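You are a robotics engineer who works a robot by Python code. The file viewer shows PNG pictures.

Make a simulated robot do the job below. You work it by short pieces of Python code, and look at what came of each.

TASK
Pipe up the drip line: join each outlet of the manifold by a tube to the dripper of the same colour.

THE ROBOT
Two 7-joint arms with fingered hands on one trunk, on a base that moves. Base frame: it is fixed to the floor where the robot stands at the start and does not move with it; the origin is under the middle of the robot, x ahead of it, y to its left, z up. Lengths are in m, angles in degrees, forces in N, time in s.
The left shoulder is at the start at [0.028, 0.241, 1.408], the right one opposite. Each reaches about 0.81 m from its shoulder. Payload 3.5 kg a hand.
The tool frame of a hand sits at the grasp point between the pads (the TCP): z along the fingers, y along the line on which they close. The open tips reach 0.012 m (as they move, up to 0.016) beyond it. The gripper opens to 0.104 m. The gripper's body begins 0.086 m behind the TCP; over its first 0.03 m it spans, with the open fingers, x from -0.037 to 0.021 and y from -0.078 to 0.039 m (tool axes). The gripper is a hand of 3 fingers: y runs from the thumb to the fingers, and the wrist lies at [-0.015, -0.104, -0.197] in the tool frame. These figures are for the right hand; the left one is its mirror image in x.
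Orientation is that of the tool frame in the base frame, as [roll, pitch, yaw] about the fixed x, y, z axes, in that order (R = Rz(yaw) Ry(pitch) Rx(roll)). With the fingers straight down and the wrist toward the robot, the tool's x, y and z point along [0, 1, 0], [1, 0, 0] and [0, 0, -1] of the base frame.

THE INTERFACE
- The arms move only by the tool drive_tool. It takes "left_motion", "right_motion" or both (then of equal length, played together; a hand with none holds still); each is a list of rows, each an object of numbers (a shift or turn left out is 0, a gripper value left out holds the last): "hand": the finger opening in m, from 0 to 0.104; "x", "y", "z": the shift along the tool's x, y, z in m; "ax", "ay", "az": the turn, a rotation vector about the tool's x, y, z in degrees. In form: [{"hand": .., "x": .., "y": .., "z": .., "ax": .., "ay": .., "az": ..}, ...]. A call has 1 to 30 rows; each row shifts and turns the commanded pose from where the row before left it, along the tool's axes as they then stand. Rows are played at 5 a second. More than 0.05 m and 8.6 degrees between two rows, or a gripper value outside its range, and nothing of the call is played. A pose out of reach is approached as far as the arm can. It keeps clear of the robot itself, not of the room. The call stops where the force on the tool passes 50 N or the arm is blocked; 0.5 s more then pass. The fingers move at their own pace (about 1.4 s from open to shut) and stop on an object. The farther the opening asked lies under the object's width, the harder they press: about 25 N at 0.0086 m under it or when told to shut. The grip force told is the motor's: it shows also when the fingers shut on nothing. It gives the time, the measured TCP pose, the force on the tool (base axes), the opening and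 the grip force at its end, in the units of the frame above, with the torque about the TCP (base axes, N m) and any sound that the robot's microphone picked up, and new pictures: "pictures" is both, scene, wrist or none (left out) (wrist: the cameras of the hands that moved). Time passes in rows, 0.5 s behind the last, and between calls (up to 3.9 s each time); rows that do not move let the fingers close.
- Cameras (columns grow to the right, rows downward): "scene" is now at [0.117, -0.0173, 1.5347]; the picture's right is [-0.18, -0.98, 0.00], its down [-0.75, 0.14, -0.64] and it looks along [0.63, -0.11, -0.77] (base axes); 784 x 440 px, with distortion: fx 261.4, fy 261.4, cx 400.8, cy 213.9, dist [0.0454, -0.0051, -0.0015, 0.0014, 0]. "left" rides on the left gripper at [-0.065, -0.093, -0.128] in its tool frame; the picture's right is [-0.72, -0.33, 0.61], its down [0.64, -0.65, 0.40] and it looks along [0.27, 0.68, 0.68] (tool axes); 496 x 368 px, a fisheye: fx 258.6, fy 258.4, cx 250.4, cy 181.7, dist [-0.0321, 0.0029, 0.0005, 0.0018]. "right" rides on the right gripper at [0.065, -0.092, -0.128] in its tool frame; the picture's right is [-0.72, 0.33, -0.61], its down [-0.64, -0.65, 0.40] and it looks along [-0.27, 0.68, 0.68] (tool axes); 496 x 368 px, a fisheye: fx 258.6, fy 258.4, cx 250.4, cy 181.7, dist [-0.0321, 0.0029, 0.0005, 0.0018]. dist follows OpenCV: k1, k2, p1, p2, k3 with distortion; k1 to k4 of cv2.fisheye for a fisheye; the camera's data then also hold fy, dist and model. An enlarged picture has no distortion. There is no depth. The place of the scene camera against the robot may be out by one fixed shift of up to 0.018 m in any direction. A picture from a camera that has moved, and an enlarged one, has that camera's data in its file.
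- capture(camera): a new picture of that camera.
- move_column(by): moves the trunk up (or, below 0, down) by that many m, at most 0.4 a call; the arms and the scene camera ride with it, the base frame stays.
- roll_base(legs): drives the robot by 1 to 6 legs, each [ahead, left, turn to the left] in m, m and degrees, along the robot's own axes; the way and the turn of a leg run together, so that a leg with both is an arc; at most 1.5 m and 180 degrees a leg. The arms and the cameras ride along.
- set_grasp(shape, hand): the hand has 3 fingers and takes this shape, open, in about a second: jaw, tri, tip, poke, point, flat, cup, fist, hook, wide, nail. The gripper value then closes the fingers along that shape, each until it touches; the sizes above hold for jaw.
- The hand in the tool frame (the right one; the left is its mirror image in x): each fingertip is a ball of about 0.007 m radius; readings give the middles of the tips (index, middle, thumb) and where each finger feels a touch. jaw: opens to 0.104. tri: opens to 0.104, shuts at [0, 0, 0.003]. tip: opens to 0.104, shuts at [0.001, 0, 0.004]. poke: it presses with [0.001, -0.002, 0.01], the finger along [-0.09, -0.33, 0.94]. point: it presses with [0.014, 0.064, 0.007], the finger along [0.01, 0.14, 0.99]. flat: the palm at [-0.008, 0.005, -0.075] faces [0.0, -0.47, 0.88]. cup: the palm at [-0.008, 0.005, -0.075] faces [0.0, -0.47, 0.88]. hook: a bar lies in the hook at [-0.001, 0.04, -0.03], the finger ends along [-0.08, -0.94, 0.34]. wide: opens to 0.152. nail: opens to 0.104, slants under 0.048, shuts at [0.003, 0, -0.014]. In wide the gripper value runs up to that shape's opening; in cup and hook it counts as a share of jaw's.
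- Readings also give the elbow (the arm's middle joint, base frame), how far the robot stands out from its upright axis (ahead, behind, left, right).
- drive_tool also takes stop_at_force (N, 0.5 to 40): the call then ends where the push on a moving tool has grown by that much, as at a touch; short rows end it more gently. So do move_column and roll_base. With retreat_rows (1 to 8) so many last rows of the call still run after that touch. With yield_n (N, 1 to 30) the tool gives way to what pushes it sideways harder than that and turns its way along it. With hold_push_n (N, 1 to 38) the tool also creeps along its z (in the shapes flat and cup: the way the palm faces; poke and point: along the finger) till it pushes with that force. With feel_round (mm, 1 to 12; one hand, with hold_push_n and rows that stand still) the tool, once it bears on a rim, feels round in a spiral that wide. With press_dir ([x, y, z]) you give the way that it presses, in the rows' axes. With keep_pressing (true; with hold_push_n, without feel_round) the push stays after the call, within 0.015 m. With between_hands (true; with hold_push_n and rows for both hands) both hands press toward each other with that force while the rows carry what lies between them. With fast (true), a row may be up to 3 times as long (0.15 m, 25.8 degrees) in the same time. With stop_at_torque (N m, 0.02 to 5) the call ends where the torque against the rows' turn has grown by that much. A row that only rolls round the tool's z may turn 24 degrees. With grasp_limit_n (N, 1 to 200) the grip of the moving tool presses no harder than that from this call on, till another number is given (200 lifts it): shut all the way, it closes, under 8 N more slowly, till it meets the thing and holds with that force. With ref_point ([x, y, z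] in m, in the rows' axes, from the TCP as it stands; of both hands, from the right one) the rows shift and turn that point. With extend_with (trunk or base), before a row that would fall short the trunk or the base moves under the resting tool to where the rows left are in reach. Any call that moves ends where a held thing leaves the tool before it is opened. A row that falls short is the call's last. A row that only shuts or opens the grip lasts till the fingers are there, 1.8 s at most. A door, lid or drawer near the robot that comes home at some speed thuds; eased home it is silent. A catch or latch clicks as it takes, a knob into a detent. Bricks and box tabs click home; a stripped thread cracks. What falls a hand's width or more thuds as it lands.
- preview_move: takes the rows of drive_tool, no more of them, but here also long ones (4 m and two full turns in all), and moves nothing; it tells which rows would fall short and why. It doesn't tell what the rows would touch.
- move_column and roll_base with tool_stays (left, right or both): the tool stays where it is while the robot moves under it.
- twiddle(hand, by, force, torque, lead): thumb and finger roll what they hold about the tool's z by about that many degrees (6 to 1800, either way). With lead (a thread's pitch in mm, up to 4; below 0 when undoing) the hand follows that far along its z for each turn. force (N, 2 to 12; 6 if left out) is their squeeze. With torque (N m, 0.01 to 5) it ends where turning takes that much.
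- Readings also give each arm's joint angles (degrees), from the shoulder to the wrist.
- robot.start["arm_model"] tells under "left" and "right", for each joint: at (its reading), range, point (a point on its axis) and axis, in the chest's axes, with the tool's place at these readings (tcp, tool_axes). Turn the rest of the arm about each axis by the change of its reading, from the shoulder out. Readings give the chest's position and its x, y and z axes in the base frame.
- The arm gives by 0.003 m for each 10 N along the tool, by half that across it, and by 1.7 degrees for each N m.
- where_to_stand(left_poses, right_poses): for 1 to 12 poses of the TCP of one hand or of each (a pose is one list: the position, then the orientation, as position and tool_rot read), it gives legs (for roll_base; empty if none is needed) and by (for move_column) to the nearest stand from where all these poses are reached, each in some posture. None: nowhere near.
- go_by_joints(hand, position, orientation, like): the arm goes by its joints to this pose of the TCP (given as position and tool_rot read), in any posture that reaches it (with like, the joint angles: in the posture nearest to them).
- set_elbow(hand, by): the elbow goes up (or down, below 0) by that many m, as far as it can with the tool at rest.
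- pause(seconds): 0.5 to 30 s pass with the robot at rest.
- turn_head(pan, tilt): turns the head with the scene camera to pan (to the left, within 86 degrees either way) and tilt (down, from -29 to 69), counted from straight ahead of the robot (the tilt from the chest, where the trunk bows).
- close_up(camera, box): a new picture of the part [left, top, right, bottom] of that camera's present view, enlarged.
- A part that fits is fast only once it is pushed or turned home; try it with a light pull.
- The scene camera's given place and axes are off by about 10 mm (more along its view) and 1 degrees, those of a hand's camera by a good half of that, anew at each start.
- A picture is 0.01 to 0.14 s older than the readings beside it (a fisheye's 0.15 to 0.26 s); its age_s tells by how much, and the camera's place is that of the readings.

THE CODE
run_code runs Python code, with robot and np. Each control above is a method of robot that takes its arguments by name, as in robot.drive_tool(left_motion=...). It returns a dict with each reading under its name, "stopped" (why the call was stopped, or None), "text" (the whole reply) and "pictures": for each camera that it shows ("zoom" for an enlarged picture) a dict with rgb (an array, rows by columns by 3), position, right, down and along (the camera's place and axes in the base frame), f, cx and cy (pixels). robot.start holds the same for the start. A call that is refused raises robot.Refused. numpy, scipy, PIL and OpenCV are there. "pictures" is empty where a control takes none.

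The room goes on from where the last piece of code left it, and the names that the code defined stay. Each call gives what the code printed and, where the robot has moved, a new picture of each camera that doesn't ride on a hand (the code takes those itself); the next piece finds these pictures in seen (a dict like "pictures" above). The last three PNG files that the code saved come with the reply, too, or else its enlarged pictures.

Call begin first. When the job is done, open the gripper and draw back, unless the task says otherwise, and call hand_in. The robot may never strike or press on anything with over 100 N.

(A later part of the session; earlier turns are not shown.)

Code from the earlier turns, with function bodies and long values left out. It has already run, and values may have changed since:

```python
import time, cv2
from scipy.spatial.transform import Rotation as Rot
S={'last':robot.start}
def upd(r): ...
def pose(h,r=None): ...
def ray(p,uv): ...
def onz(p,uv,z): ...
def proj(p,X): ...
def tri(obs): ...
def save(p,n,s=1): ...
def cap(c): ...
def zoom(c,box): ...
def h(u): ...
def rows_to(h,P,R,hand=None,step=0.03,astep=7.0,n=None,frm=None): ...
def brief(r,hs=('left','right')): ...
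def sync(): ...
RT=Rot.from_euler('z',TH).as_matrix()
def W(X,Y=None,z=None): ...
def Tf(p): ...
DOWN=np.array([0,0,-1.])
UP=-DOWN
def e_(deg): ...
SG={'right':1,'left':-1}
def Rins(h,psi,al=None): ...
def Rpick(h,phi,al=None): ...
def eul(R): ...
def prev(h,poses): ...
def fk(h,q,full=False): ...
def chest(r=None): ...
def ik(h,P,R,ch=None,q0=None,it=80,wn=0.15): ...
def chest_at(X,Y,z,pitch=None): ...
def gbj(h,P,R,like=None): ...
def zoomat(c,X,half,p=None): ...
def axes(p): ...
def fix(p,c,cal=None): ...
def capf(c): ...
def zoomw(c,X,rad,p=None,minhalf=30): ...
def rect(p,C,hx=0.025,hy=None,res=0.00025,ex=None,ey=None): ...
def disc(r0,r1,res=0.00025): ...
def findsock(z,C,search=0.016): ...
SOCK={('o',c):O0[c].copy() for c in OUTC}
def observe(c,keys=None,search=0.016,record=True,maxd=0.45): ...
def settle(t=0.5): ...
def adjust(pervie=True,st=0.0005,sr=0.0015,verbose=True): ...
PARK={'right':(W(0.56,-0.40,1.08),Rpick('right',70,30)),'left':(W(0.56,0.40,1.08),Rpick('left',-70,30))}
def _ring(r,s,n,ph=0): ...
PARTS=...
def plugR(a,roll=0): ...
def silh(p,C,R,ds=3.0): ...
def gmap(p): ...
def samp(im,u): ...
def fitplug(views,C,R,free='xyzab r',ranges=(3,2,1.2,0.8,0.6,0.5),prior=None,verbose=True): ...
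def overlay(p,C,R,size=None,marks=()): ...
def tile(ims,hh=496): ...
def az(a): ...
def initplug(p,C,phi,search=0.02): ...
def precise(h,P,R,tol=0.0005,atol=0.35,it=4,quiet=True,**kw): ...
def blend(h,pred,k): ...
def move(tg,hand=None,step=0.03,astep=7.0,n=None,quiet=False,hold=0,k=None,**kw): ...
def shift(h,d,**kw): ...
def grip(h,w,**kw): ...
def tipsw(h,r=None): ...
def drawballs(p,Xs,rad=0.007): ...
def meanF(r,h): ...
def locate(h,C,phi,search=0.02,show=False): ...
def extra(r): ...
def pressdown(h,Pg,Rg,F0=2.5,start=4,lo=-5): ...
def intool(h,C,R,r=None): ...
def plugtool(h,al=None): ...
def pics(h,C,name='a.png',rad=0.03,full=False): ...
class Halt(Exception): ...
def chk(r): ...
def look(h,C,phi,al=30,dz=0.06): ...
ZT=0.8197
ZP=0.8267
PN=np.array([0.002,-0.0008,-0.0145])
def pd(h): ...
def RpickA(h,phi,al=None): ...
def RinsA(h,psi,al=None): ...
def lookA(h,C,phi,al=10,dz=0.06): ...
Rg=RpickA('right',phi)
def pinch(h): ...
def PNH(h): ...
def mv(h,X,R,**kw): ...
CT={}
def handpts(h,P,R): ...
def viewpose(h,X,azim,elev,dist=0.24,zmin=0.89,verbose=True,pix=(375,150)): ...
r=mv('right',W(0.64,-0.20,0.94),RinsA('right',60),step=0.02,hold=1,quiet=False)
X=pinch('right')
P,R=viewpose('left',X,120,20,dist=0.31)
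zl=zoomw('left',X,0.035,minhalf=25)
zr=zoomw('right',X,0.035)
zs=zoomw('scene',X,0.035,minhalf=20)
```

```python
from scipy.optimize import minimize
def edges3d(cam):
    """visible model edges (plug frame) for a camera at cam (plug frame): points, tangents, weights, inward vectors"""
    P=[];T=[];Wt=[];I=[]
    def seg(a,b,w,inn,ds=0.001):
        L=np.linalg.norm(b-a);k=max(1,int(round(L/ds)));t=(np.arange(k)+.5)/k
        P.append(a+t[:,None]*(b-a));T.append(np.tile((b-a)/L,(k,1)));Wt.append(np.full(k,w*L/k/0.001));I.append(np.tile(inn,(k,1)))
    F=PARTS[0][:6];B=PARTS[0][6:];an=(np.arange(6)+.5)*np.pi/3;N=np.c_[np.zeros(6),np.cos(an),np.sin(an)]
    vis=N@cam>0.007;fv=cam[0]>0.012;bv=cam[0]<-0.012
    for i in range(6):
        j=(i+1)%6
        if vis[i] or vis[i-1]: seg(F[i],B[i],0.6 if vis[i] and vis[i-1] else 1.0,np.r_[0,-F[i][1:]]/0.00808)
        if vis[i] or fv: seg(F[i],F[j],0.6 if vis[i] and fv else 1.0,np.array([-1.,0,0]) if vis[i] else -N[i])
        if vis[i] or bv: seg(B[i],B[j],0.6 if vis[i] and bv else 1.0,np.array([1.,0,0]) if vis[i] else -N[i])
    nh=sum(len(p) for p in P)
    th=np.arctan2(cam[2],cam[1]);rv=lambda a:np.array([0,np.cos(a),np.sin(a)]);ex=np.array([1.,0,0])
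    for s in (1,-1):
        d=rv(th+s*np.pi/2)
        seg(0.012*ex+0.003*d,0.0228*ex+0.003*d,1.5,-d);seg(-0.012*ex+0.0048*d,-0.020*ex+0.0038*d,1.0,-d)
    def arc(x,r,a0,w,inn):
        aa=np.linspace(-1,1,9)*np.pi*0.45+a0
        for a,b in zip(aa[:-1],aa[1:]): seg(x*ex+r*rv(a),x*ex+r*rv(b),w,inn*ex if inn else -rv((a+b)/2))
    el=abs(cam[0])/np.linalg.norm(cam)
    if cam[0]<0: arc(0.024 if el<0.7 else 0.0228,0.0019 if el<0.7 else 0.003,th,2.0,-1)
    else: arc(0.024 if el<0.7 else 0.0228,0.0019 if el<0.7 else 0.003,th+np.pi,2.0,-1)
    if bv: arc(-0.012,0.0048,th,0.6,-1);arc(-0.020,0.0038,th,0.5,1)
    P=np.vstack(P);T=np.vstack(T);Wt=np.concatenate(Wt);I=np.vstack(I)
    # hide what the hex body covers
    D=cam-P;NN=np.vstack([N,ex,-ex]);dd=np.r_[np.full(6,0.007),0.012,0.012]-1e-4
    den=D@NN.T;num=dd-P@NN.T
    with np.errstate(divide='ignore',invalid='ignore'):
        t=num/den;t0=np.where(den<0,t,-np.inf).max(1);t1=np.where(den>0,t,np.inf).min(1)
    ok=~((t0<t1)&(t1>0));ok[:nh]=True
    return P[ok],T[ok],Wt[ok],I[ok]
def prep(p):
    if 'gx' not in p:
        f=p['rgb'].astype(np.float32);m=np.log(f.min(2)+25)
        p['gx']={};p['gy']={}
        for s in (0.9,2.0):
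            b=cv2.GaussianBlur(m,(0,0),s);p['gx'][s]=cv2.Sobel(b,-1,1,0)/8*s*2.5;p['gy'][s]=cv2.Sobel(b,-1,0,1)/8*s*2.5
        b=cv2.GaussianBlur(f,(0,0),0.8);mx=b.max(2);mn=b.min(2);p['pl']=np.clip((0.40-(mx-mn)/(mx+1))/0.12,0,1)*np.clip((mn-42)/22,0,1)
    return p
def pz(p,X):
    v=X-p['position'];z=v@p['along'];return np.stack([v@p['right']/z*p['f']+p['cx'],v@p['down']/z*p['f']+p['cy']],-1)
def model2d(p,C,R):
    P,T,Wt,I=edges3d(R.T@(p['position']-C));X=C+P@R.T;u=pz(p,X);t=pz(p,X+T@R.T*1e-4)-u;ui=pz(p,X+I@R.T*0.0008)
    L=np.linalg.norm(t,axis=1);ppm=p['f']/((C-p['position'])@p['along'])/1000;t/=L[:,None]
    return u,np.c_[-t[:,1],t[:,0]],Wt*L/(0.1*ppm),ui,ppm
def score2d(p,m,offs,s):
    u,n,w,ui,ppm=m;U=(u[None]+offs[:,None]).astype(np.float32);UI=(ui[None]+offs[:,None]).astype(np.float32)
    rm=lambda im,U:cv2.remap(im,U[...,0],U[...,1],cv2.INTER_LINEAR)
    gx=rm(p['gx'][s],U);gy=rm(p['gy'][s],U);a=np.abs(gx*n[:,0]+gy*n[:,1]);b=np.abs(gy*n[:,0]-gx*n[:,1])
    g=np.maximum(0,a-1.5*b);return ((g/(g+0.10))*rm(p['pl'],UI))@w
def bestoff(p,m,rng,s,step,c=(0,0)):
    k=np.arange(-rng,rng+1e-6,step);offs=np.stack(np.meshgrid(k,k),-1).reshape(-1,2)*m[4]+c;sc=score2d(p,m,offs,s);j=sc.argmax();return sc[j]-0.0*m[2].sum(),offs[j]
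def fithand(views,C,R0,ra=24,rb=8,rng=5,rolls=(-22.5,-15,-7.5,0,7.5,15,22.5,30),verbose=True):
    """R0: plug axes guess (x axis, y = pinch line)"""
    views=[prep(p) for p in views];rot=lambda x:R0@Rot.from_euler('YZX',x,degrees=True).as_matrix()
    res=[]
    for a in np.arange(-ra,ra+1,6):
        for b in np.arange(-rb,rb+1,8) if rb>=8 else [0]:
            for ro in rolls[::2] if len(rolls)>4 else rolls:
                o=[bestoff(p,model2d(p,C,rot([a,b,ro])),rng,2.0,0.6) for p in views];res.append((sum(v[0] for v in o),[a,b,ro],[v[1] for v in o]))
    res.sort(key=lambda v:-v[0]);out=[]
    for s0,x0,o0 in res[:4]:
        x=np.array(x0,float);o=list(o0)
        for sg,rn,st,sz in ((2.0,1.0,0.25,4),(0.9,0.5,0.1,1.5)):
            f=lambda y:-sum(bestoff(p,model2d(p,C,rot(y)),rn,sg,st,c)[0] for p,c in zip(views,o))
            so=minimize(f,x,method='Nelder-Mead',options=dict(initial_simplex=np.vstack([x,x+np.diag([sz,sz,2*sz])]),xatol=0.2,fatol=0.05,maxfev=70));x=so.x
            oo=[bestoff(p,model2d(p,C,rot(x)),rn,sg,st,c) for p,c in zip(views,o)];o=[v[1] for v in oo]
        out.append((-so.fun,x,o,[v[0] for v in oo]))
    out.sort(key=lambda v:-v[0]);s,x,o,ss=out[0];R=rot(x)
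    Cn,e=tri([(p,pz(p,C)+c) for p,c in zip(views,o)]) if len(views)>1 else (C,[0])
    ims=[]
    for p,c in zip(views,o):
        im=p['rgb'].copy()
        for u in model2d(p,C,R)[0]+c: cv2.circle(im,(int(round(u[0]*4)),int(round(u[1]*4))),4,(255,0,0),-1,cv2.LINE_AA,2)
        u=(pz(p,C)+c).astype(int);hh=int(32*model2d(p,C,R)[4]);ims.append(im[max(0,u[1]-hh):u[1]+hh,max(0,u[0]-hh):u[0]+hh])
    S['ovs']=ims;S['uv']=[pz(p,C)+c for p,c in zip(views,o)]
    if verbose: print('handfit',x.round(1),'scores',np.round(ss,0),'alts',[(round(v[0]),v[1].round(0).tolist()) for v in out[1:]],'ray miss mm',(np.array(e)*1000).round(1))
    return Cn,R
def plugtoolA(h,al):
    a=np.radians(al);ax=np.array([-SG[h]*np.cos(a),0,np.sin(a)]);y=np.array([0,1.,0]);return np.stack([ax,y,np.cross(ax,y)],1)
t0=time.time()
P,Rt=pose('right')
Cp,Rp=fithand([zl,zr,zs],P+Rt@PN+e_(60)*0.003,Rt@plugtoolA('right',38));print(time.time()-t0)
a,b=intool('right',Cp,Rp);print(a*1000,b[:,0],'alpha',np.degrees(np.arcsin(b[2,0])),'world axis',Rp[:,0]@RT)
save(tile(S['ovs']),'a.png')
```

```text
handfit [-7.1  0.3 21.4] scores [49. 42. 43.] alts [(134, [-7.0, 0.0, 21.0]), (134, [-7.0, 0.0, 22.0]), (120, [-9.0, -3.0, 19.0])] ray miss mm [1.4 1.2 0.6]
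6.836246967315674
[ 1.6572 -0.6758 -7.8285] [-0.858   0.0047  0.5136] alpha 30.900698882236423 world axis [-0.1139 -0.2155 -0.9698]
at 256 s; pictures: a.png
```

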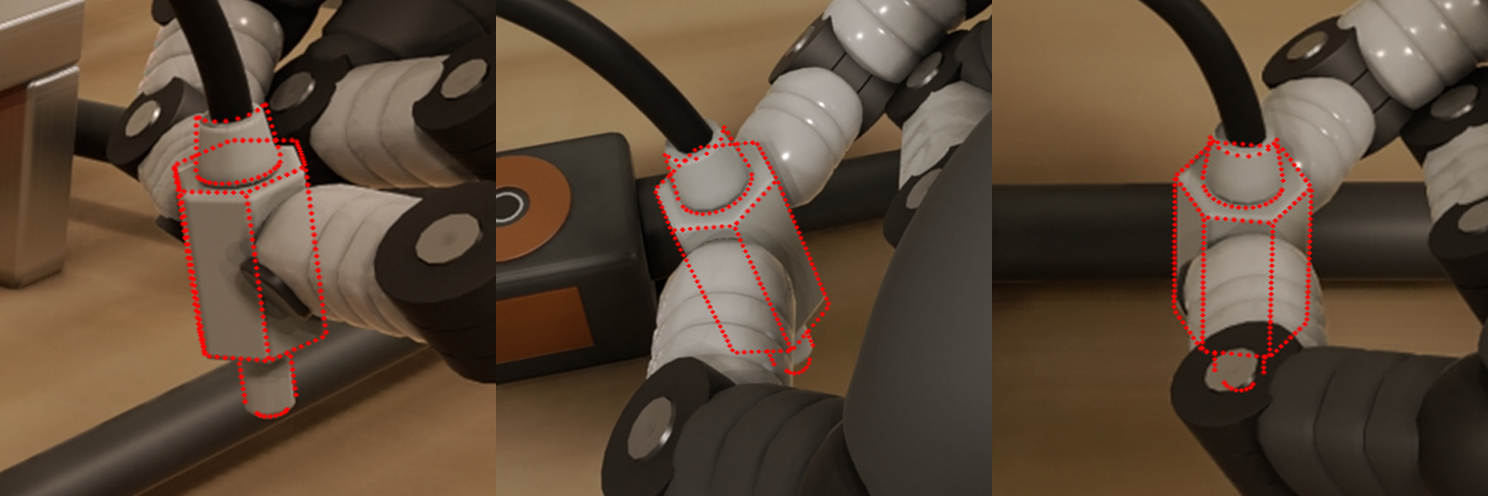

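```python
HELD={}
HELD['right']=intool('right',Cp,Rp)
def Rup(h,psi):
    """hand orientation that stands the held plug upright, tool z toward azimuth psi"""
    a=HELD[h][1][:,0];zt=np.array([0,0,1.])-a*a[2];zt/=np.linalg.norm(zt);e=e_(psi)
    return np.stack([DOWN,e,np.cross(DOWN,e)],1)@np.stack([a,zt,np.cross(a,zt)],1).T
def tipt(h): return HELD[h][0]+0.024*HELD[h][1][:,0]
def mvtip(h,X,R,**kw):
    kw.setdefault('quiet',True);return chk(move({h:(np.array(X)-R@tipt(h),R)},**kw))
def refcam(c,key,p=None,nmax=3):
    """shift that puts the camera's view of the socket (or its neighbours) on the map"""
    p=p or capf(c);ks=sorted([k for k in SOCK if k[0]==key[0] and k not in USED],key=lambda k:np.linalg.norm(SOCK[k]-SOCK[key]))[:nmax]
    for k in ks:
        if np.linalg.norm(SOCK[k]-SOCK[key])>0.13: break
        z=zoomw(c,SOCK[k],0.025,p,minhalf=20)
        if z is None: continue
        X,im,s=findsock(z,SOCK[k],0.008)
        if X is not None:
            d=SOCK[k]-X;v=SOCK[k]-p['position'];v/=np.linalg.norm(v);return d-v*(v@d),k
    return None,None
USED=set()
def measure(h,key=None,cams=None,ra=12,rb=8,rng=4,rolls=(-10,0,10),name='a.png'):
    P,Rt=pose(h);C=P+Rt@HELD[h][0];R0=Rt@HELD[h][1];vs=[];sh=[]
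    for c in cams or ['left','right','scene']:
        p=capf(c);z=zoomw(c,C+0.004*R0[:,0],0.036,p,minhalf=22)
        if z is None: print(c,'out of view');continue
        d,k=refcam(c,key,p) if key else (None,None)
        if key: print(' ',c,'ref',k,None if d is None else (d*1000).round(1))
        vs.append(z);sh.append(d)
    Cp,Rp=fithand(vs,C,R0,ra=ra,rb=rb,rng=rng,rolls=rolls);uv=S['uv']
    HELD[h]=intool(h,Cp,Rp);S['vs']=vs
    good=[({**z,'position':z['position']+d},u) for z,u,d in zip(vs,uv,sh) if d is not None]
    if len(good)>=2: Cr,e=tri(good);print('  referenced views',len(good),'miss',(np.array(e)*1000).round(2),'shift',((Cr-Cp)*1000).round(1))
    else: Cr=Cp
    tip=Cr+0.024*Rp[:,0]
    print('  in tool',(HELD[h][0]*1000).round(1),'alpha %.1f'%np.degrees(np.arcsin(HELD[h][1][2,0])),'tilt deg',np.degrees((Rp[:,0]@RT)[:2]).round(1),*(['tip-socket mm',((tip-SOCK[key])@RT*1000).round(1)] if key else []))
    save(tile(S['ovs']),name);return tip,Rp[:,0]
key=('o','brown');psi=60
R=Rup('right',psi)
r=mvtip('right',SOCK[key]+[0,0,0.04],R,step=0.02,astep=5)
r=mvtip('right',SOCK[key]+[0,0,0.012],R,step=0.01,hold=2,quiet=False)
tip,ax=measure('right',key);save(cap('left'),'b.png',1.5)
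```

```text
t=258.7 stopped=None
 right p=[0.7394, -0.4431, 0.893] rot=[-179.6, -59.3, 54.0] F=[-0.2, -0.8, -1.3] T=[-0.02, -0.03, 0.0] w=0.0077 g=11.5 err [-0.8  0.1  1.6] ['right_touch: [[0.0015, 0.0057, -0.0108], -, [0.0021, -0.0087, -0.0108]]']
  left ref ('o', 'white') [ 0.  -0.1  0.1]
  right ref ('o', 'pink') [0.3 1.2 0.9]
  scene ref ('o', 'pink') [ 0.  -0.1  0.1]
handfit [ 0.6 -0.2 -0.6] scores [44. 48. 49.] alts [(142, [1.0, -0.0, -1.0]), (142, [1.0, -0.0, -1.0]), (140, [0.0, -0.0, -5.0])] ray miss mm [0.9 0.9 0.8]
  referenced views 3 miss [0.41 0.29 0.43] shift [-0.8  0.9  1.3]
  in tool [-0.3  0.  -7.1] alpha 31.5 tilt deg [0.5 0.7] tip-socket mm [-1.1  0.4 12.9]
at 259 s; pictures: scene, a.png, b.png
```

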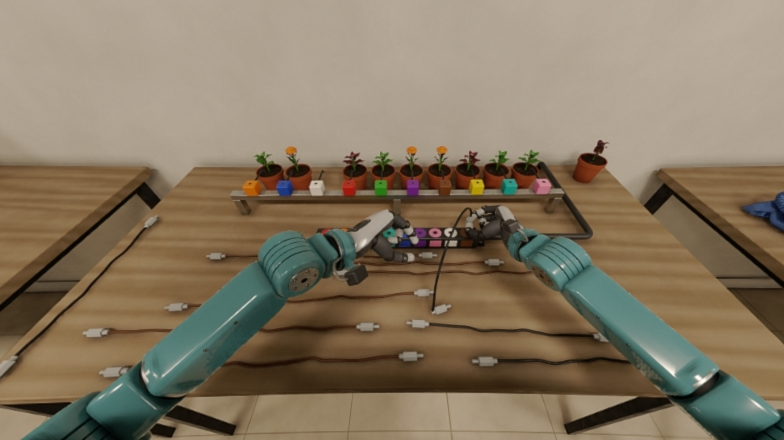

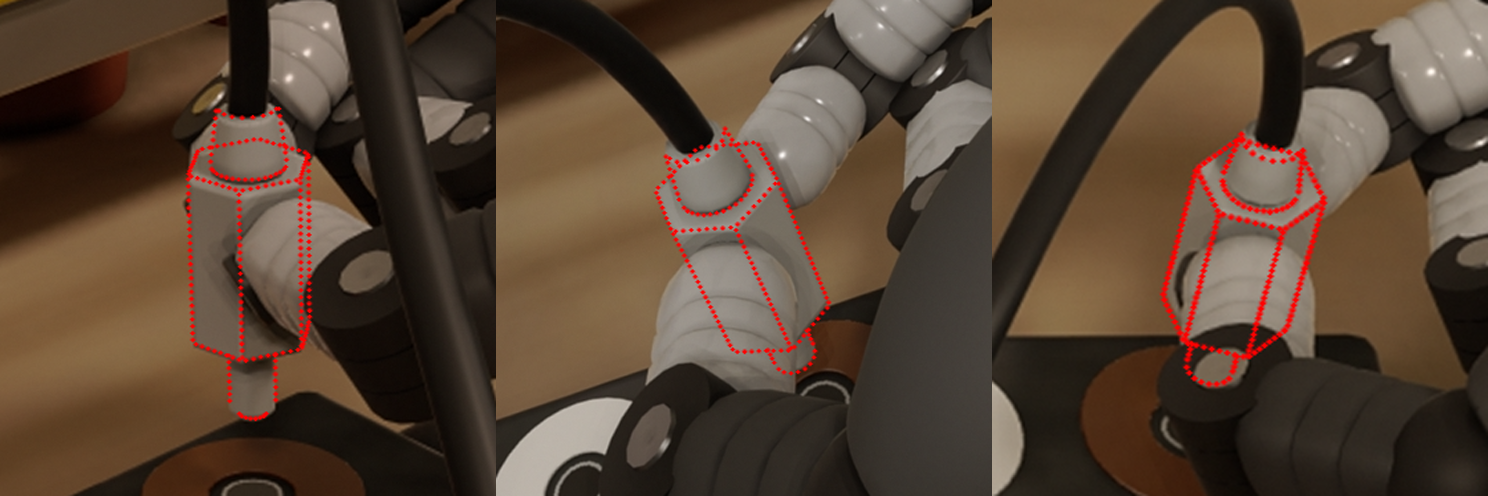

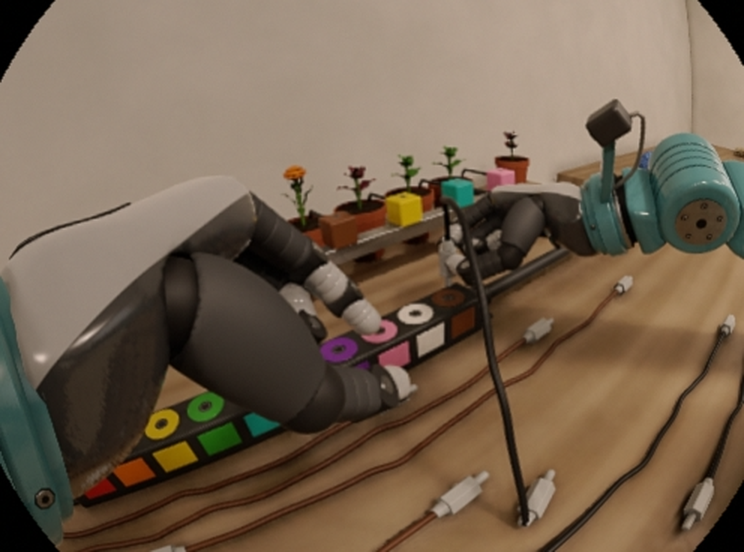

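```python
d=SOCK[key]+[0,0,0.003]-tip
chk(shift('right',d,step=0.005,hold=2,quiet=True,k=0))
tip,ax=measure('right',key,ra=0,rb=0,rng=3,rolls=(0,))
d=SOCK[key]-tip;depth=d[2]*-1000*-1
chk(shift('right',[d[0],d[1],0],hold=1,quiet=True,k=0))
dep=-(tip-SOCK[key])[2]*1000
for i in range(14):
    r=shift('right',[0,0,-0.0015],hold=3,quiet=True,k=0);dep+=1.5;F=meanF(r,'right')
    print('cmd depth %.1f'%dep,'F',(F@RT).round(1),'z',pose('right')[0][2],r['right_grasp_force'])
    if F[2]>6 or r['stopped']: break
tip,ax=measure('right',key,ra=6,rb=0,rng=3,rolls=(0,),name='b.png')
```

```text
left ref ('o', 'white') [-0.  -0.1  0.1]
  right ref ('o', 'white') [0.2 0.3 0.3]
  scene ref ('o', 'pink') [ 0.1 -0.1  0.1]
handfit [0.1 0.8 4.5] scores [47. 56. 44.] alts [] ray miss mm [0.3 0.3 0.2]
  referenced views 3 miss [0.13 0.13 0.16] shift [-0.3  0.2  0.5]
  in tool [ 2.2 -0.6 -6.7] alpha 31.3 tilt deg [1.  0.1] tip-socket mm [0.2 0.3 3.3]
cmd depth -1.8 F [ 0.  -0.2 -0.4] z 0.88 11.1
cmd depth -0.3 F [-0.3  0.2 -0.4] z 0.8774 11.1
cmd depth 1.2 F [-0.3  0.1  1.1] z 0.8771 11.1
cmd depth 2.7 F [-0.4  0.2  1.9] z 0.8751 24.0
cmd depth 4.2 F [0.  0.5 3.2] z 0.875 24.9
cmd depth 5.7 F [-0.2  0.4  3.4] z 0.8735 25.1
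cmd depth 7.2 F [-0.4  0.7  3.9] z 0.8731 25.1
cmd depth 8.7 F [-0.4  0.3  6. ] z 0.8716 25.3
  left ref ('o', 'white') [-0.  -0.1  0.1]
  right ref ('o', 'white') [1.1 0.2 1.1]
  scene ref ('o', 'white') [ 0.1 -0.1  0.1]
handfit [ 0.8 -1.  -0.8] scores [45. 50. 49.] alts [(145, [1.0, -1.0, -1.0]), (144, [1.0, -1.0, -1.0])] ray miss mm [0.6 0.9 0.4]
  referenced views 3 miss [0.03 0.03 0.05] shift [0.1 0.1 0.8]
  in tool [ 0.8 -0.9 -8.9] alpha 32.5 tilt deg [1.4 1.2] tip-socket mm [ 0.7 -0.3 -7.2]
at 268 s; pictures: scene, a.png, b.png
```

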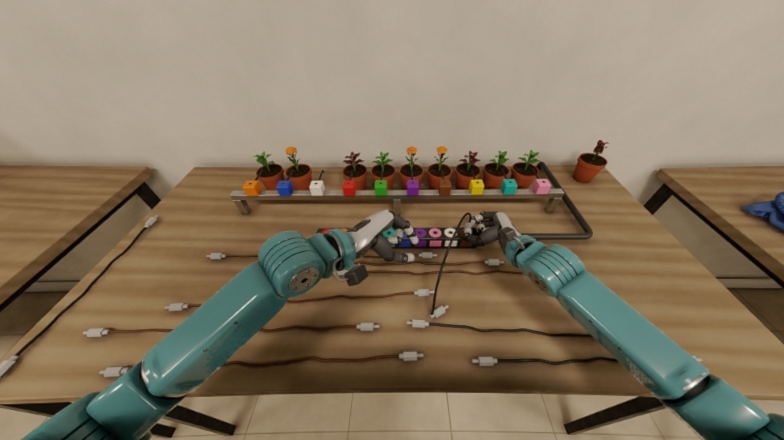

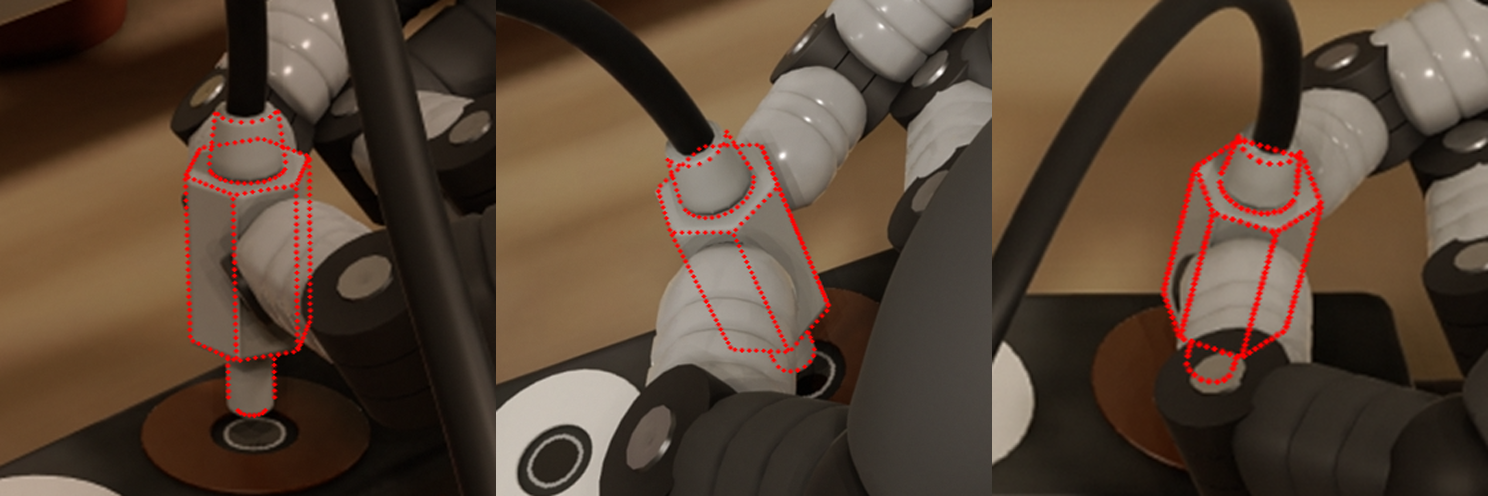

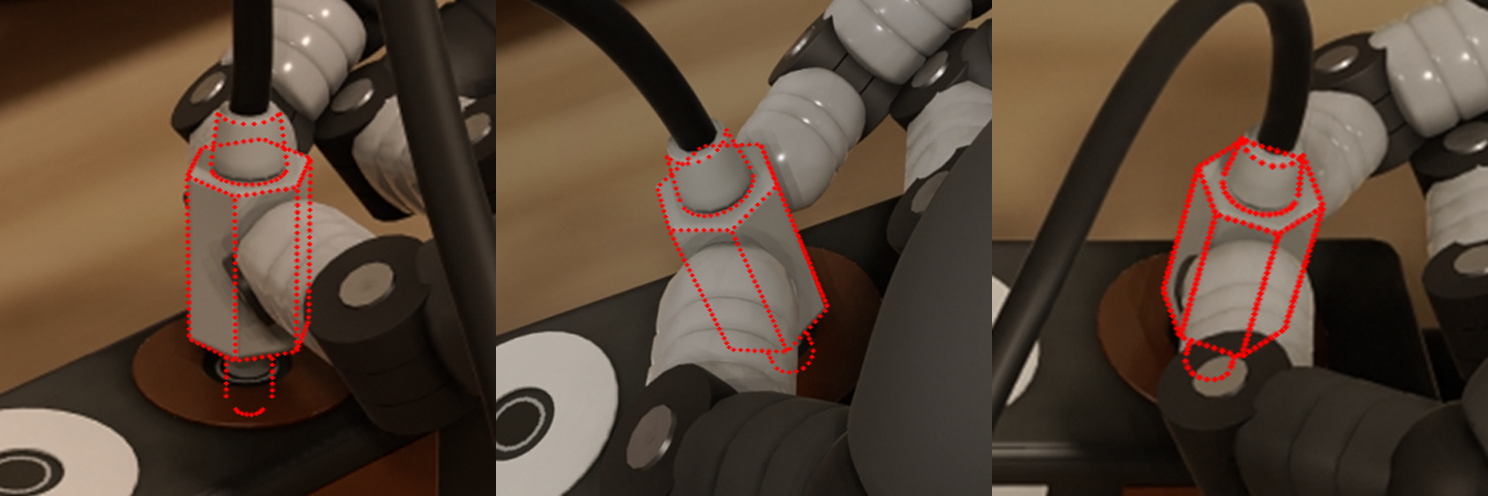

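```python
for i in range(14):
    r=shift('right',[0,0,-0.001],hold=3,quiet=True,k=0);dep+=1;F=meanF(r,'right')
    print('cmd depth %.1f'%dep,'F',(F@RT).round(1),'z',pose('right')[0][2],r['right_grasp_force'],r['right_wrist_torque'],extra(r))
    if F[2]>18 or r['stopped']: break
tip,ax=measure('right',key,ra=6,rb=0,rng=3,rolls=(0,),name='b.png');save(S['vs'][0],'a.png',2)
```

```text
cmd depth 9.7 F [-0.3 -0.1  6.7] z 0.8714 24.8 [-0.01, 0.05, 0.02] ['right_touch: [[-0.0005, 0.0039, -0.0084], -, [0.0, -0.0091, -0.0099]]']
cmd depth 10.7 F [-0.3  1.1  7.6] z 0.8717 24.8 [0.0, 0.05, -0.03] ['right_touch: [[0.0003, 0.0045, -0.0088], -, [0.0001, -0.0092, -0.0101]]']
cmd depth 11.7 F [-0.7 -0.1  8.3] z 0.8714 24.7 [-0.07, 0.08, -0.01] ['right_touch: [[-0.0001, 0.0046, -0.0088], -, [0.0, -0.0092, -0.0108]]']
cmd depth 12.7 F [-0.6  0.3  9.1] z 0.8707 24.7 [-0.06, 0.05, -0.01] ['right_touch: [[-0.0004, 0.0053, -0.0086], -, [0.0011, -0.0089, -0.0096]]']
t=272.5 stopped=None
 right p=[0.7412, -0.444, 0.8705] rot=[179.7, -59.4, 54.5] F=[0.5, -0.2, 10.3] T=[-0.07, 0.04, 0.01] w=0.0076 g=25.3 err [ 0.4 -0.   5.6] ['right_touch: [[0.0003, 0.0046, -0.0091], -, [0.0011, -0.0089, -0.0093]]']
cmd depth 13.7 F [0.5 0.2 9.6] z 0.8705 25.3 [-0.07, 0.04, 0.01] ['right_touch: [[0.0003, 0.0046, -0.0091], -, [0.0011, -0.0089, -0.0093]]']
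cmd depth 14.7 F [-0.4  0.1 11. ] z 0.8687 25.3 [-0.07, 0.08, 0.02] ['right_touch: [[0.0004, 0.005, -0.0093], -, [0.0011, -0.0089, -0.0104]]']
['right_touch: [[-0.0001, 0.0046, -0.0089], -, [0.0007, -0.009, -0.0101]]', 'heard: snap']
cmd depth 15.7 F [0.7 0.4 9.2] z 0.866 25.6 [-0.06, 0.04, 0.0] ['right_touch: [[-0.0001, 0.0046, -0.0089], -, [0.0007, -0.009, -0.0101]]', 'heard: snap']
cmd depth 16.7 F [0.7 0.5 8.7] z 0.8659 24.5 [-0.05, 0.03, -0.02] ['right_touch: [[0.0004, 0.0056, -0.0086], -, [0.0008, -0.0094, -0.0107]]']
cmd depth 17.7 F [0.3 0.9 9.4] z 0.8662 25.4 [-0.05, 0.03, 0.04] ['right_touch: [[-0.0001, 0.0053, -0.0094], -, [0.0013, -0.0093, -0.0105]]']
cmd depth 18.7 F [ 0.4  0.2 11.6] z 0.8661 25.4 [-0.11, 0.01, -0.01] ['right_touch: [[0.0004, 0.0048, -0.0087], -, [0.001, -0.0091, -0.0101]]']
cmd depth 19.7 F [ 1.   0.  12.9] z 0.866 25.6 [-0.12, 0.07, -0.04] ['right_touch: [[0.0008, 0.0051, -0.009], -, [0.0009, -0.0092, -0.01]]']
cmd depth 20.7 F [-1.6  0.5 13.6] z 0.8644 25.0 [-0.09, 0.05, -0.01] ['right_touch: [[0.0003, 0.0051, -0.0088], -, [0.0011, -0.0084, -0.01]]']
cmd depth 21.7 F [-0.5  1.4 14.7] z 0.8644 25.0 [-0.13, 0.02, -0.03] ['right_touch: [[0.0, 0.0045, -0.0093], -, [0.0011, -0.0094, -0.0088]]']
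cmd depth 22.7 F [-2.6 -0.2 15.8] z 0.8643 25.3 [-0.14, 0.06, -0.01] ['right_touch: [[-0.0002, 0.0051, -0.009], -, [0.0013, -0.0084, -0.0097]]']
  left ref ('o', 'white') [-1.5 -0.4 -1.3]
  right ref ('o', 'white') [0.7 0.2 0.7]
  scene ref ('o', 'pink') [0.1 0.  0.1]
handfit [-1.3 -1.3  1.7] scores [40. 56. 45.] alts [(141, [-1.0, -1.0, 2.0]), (136, [-3.0, -3.0, 2.0])] ray miss mm [2.1 1.5 0.6]
  referenced views 3 miss [0.37 0.26 0.3 ] shift [-0.4  0.   0. ]
  in tool [  4.  -1. -10.] alpha 31.8 tilt deg [-0.2  1.8] tip-socket mm [ -0.    0.6 -12. ]
at 281 s; pictures: scene, b.png, a.png
```

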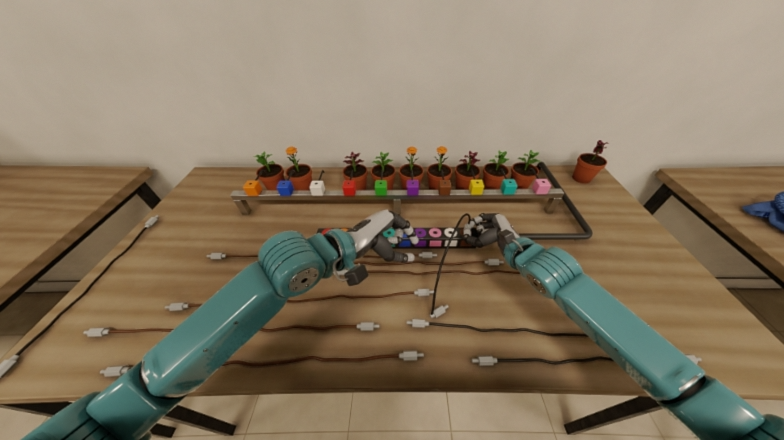

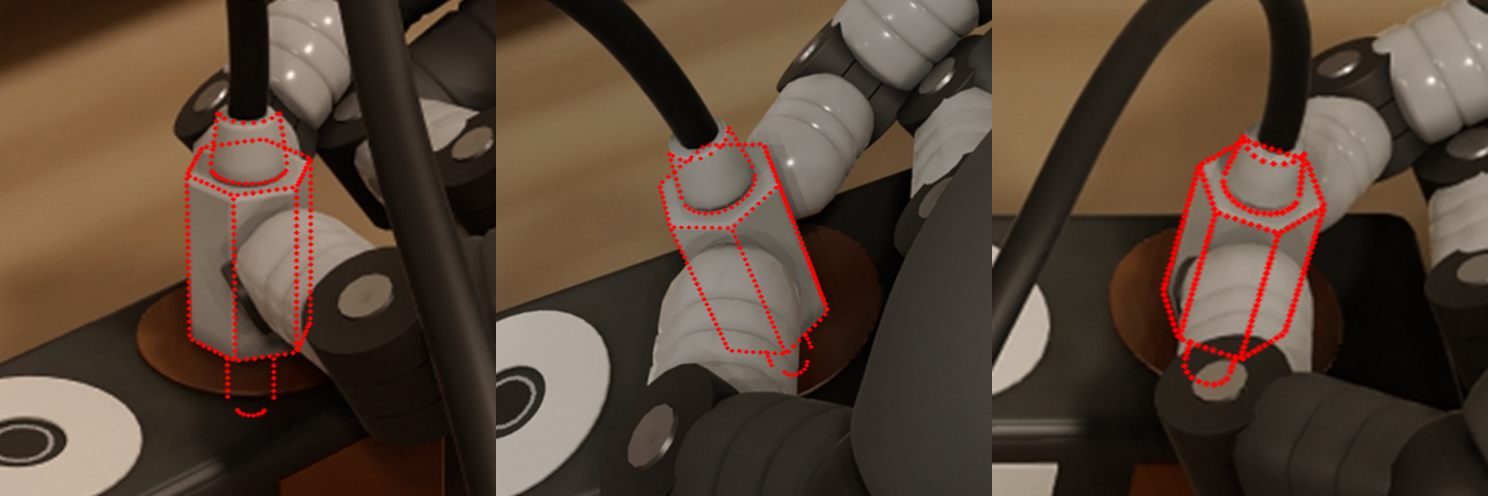

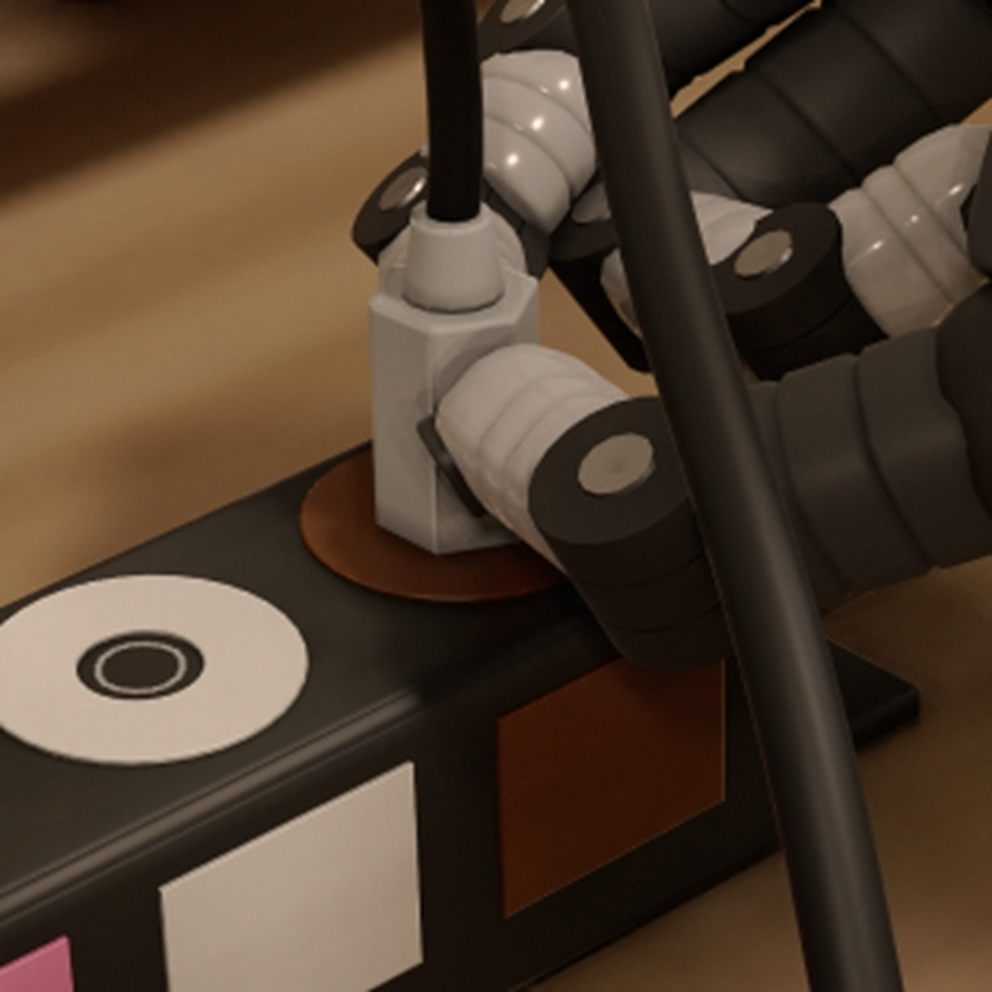

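```python
def pulltest(h,Fp=2.5,first=0.004):
    r=shift(h,[0,0,first],step=0.003,hold=3,quiet=True,k=0);out=[]
    for i in range(14):
        F=meanF(r,h);out.append(round(F[2],1))
        if F[2]<-Fp: break
        r=shift(h,[0,0,0.002 if F[2]>2 else 0.001],hold=3,quiet=True,k=0)
    print('pull',out);ok=F[2]<-Fp
    if ok: shift(h,[0,0,-0.002],quiet=True,k=0)
    return ok
print(pulltest('right',first=0.008))
USED.add(key)
r=grip('right',0.030,grasp_limit_n=5)
chk(shift('right',-e_(psi)*0.035+[0,0,0.015],step=0.012,quiet=True,stop_at_force=4))
chk(shift('right',-e_(psi)*0.08+[0,0,0.08],quiet=True))
chk(move({'left':PARK['left'],'right':(W(0.56,-0.35,1.05),RpickA('right',-70,10))},quiet=True,hold=1))
print(S['last']['left_joint angles'],S['last']['right_joint angles'])
save(zoomw('scene',W(0.66,-0.12,0.85),0.14),'a.png',1.5)
```

```text
t=282.8 stopped=None
 right p=[0.7409, -0.4431, 0.8648] rot=[-179.4, -59.1, 53.6] F=[0.3, 2.4, 3.1] T=[-0.02, 0.02, -0.05] w=0.0074 g=24.4 err [-0.3  0.9 -6.7] ['right_touch: [[0.0, 0.0041, -0.0093], -, [0.0009, -0.0093, -0.0114]]']
pull [np.float64(5.7), np.float64(2.7), np.float64(0.6), np.float64(0.1), np.float64(-1.5), np.float64(-2.6)]
True
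t=288.8 stopped=None
 right p=[0.7408, -0.4444, 0.8677] rot=[-179.1, -59.1, 53.4] F=[0.6, 0.1, 0.4] T=[-0.01, 0.01, -0.02] w=0.0301 g=0.1 [[0.0026, 0.0219, -0.014], [-0.0088, -0.0042, -0.0482], [0.0019, -0.0232, -0.0157]] []
[-9.5, 67.3, 41.0, 123.7, 77.7, -74.3, 50.1] [47.7, 84.2, -28.7, 130.3, 71.3, -71.3, 21.8]
at 296 s; pictures: scene, a.png
```

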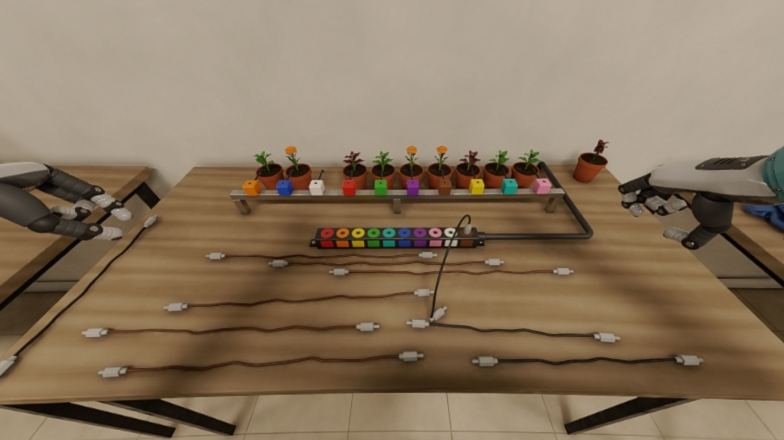

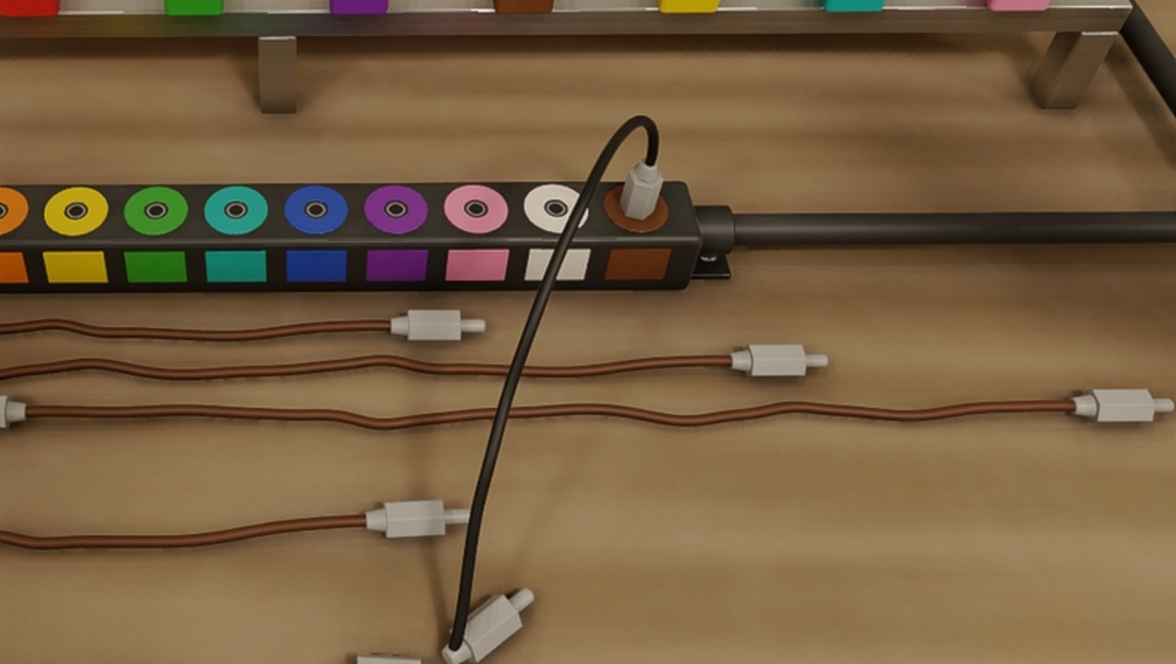

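```python
ps=capf('scene');C=onz(ps,(439,313),ZP);print(Tf(C))
zs=zoomw('scene',C,0.06,minhalf=20)
c,R=initplug(zs,C,-45);c,R,_=fitplug([zs],c,R,'table');print(Tf(c),az(R[:,0]))
C,phi=lookA('right',c,az(R[:,0]),dz=0.10);print(S['last']['right_joint angles'])
z=zoomw('right',C,0.08)
save(tile([overlay(zs,c,R),S['ov'],z['rgb']]),'a.png')
```

```text
[ 0.5378 -0.0621  0.8267]
fit [(np.float64(0.39), 75)] med res mm 0.089
[ 0.5344 -0.0602  0.8267] -47.6956104002892
plug [ 0.5352 -0.0597  0.8267] -49.2 [(np.float64(0.44), 101)] init ok
[53.3, 30.8, -59.1, 123.9, 33.4, -85.5, 26.6]
at 298 s; pictures: scene, a.png
```

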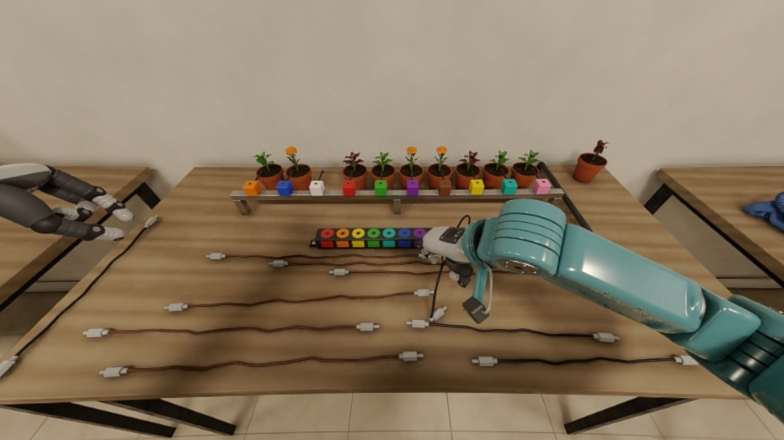

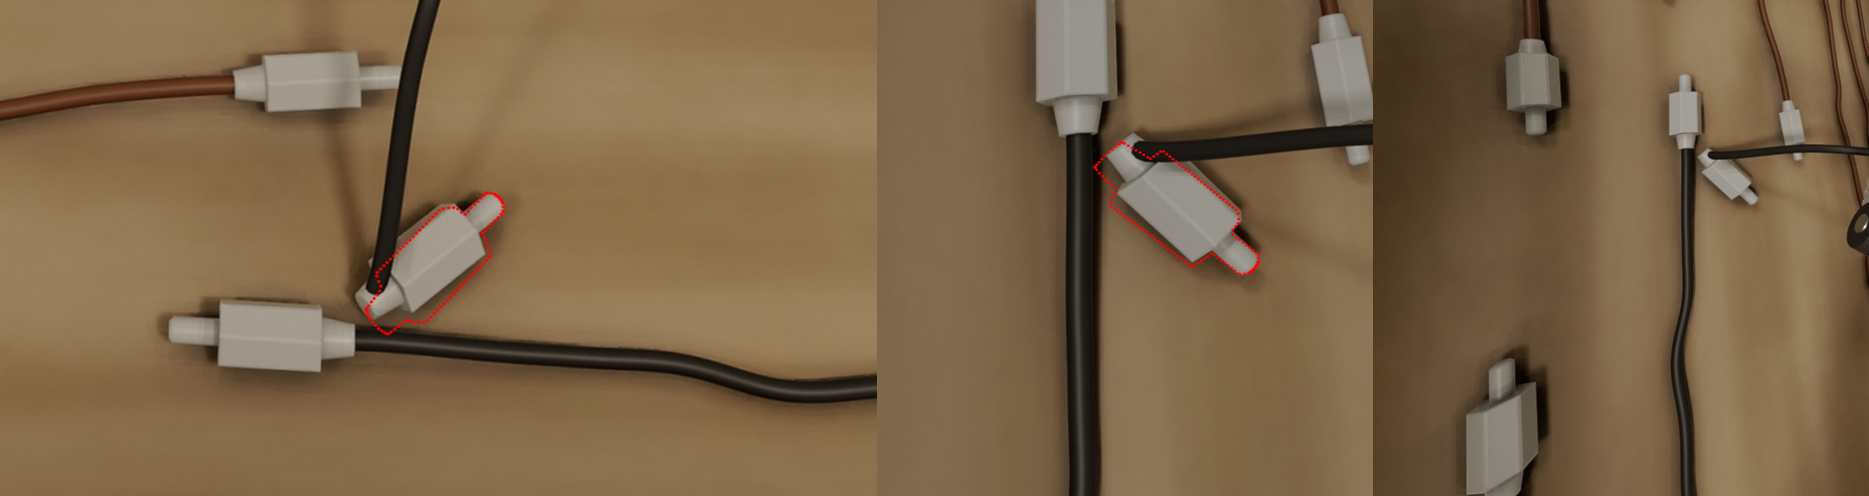

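```python
def locate6(h,C,phi,cams=None,ra=18,rng=5):
    vs=[zoomw(c,C,0.036,minhalf=22) for c in cams or [h,'scene']];vs=[v for v in vs if v is not None]
    Cp,Rp=fithand(vs,C,plugR(e_(phi)),ra=ra,rb=8,rng=rng,rolls=(-20,0,20))
    print('plug',Tf(Cp),'h above rest %.1f'%((Cp[2]-ZP)*1000),'az %.1f pitch down %.1f'%(az(Rp[:,0]),-np.degrees(np.arcsin(Rp[2,0]))));return Cp,Rp
Cp,Rp=locate6('right',C+[0,0,0.002],phi)
im,G=rect(z,np.r_[Cp[:2],ZT+0.0025],0.06,res=0.00025)
for k in range(-5,6): cv2.line(im,(240+k*40,0),(240+k*40,480),(255,255,0) if k==0 else (120,120,60),1);cv2.line(im,(0,240+k*40),(480,240+k*40),(255,255,0) if k==0 else (120,120,60),1)
save(tile(S['ovs']+[im]),'a.png')
```

```text
handfit [-0.  -4.9  1.1] scores [97. 87.] alts [(184, [-0.0, -5.0, 1.0]), (152, [-1.0, -4.0, -17.0]), (152, [-1.0, -4.0, -17.0])] ray miss mm [0.3 0.3]
plug [ 0.5358 -0.0586  0.8274] h above rest 0.7 az -54.1 pitch down -0.0
at 298 s; pictures: a.png
```

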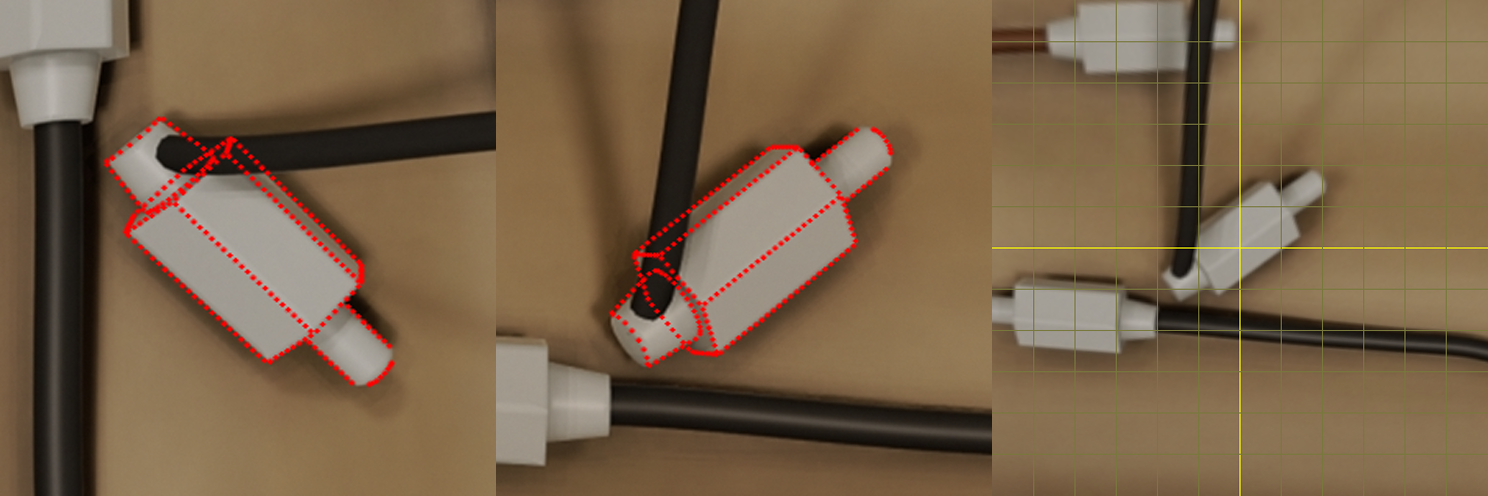

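```python
Rn=Rpick('right',150,0)
mv('right',W(0.532,-0.135,0.89),Rn,hand={'right':0.004})
mv('right',W(0.532,-0.135,ZP+0.012),Rn,step=0.015)
pressdown('right',W(0.532,-0.135,ZP)-Rn@PN,Rn,F0=0.8,start=5)
chk(shift('right',[0,0,0.0005],quiet=True,k=0))
chk(shift('right',-e_(0)*0.042,step=0.006,stop_at_force=5,quiet=False))
chk(shift('right',e_(0)*0.005,quiet=True));chk(shift('right',[0,0,0.06],step=0.02,quiet=True))
C,phi=lookA('right',Cp,-54,dz=0.09)
save(tile([S['ov'],zoomw('right',C,0.08)['rgb']]),'a.png')
```

```text
pressed at -0.3 [ 0.15 -0.49  1.8 ] [[0.0057, 0.0135, -0.0074], None, None] [-0.3  0.7]
t=308.0 stopped=None
 right p=[0.5061, -0.4123, 0.8131] rot=[179.6, -0.1, 144.4] F=[0.7, -0.3, 1.0] T=[-0.02, 0.02, 0.02] w=0.0046 g=0.0 err [-0.5 -0.6  0.7] []
plug [ 0.5345 -0.0588  0.8267] -54.1 [(np.float64(0.7), 158)] init ok
at 311 s; pictures: scene, a.png
```

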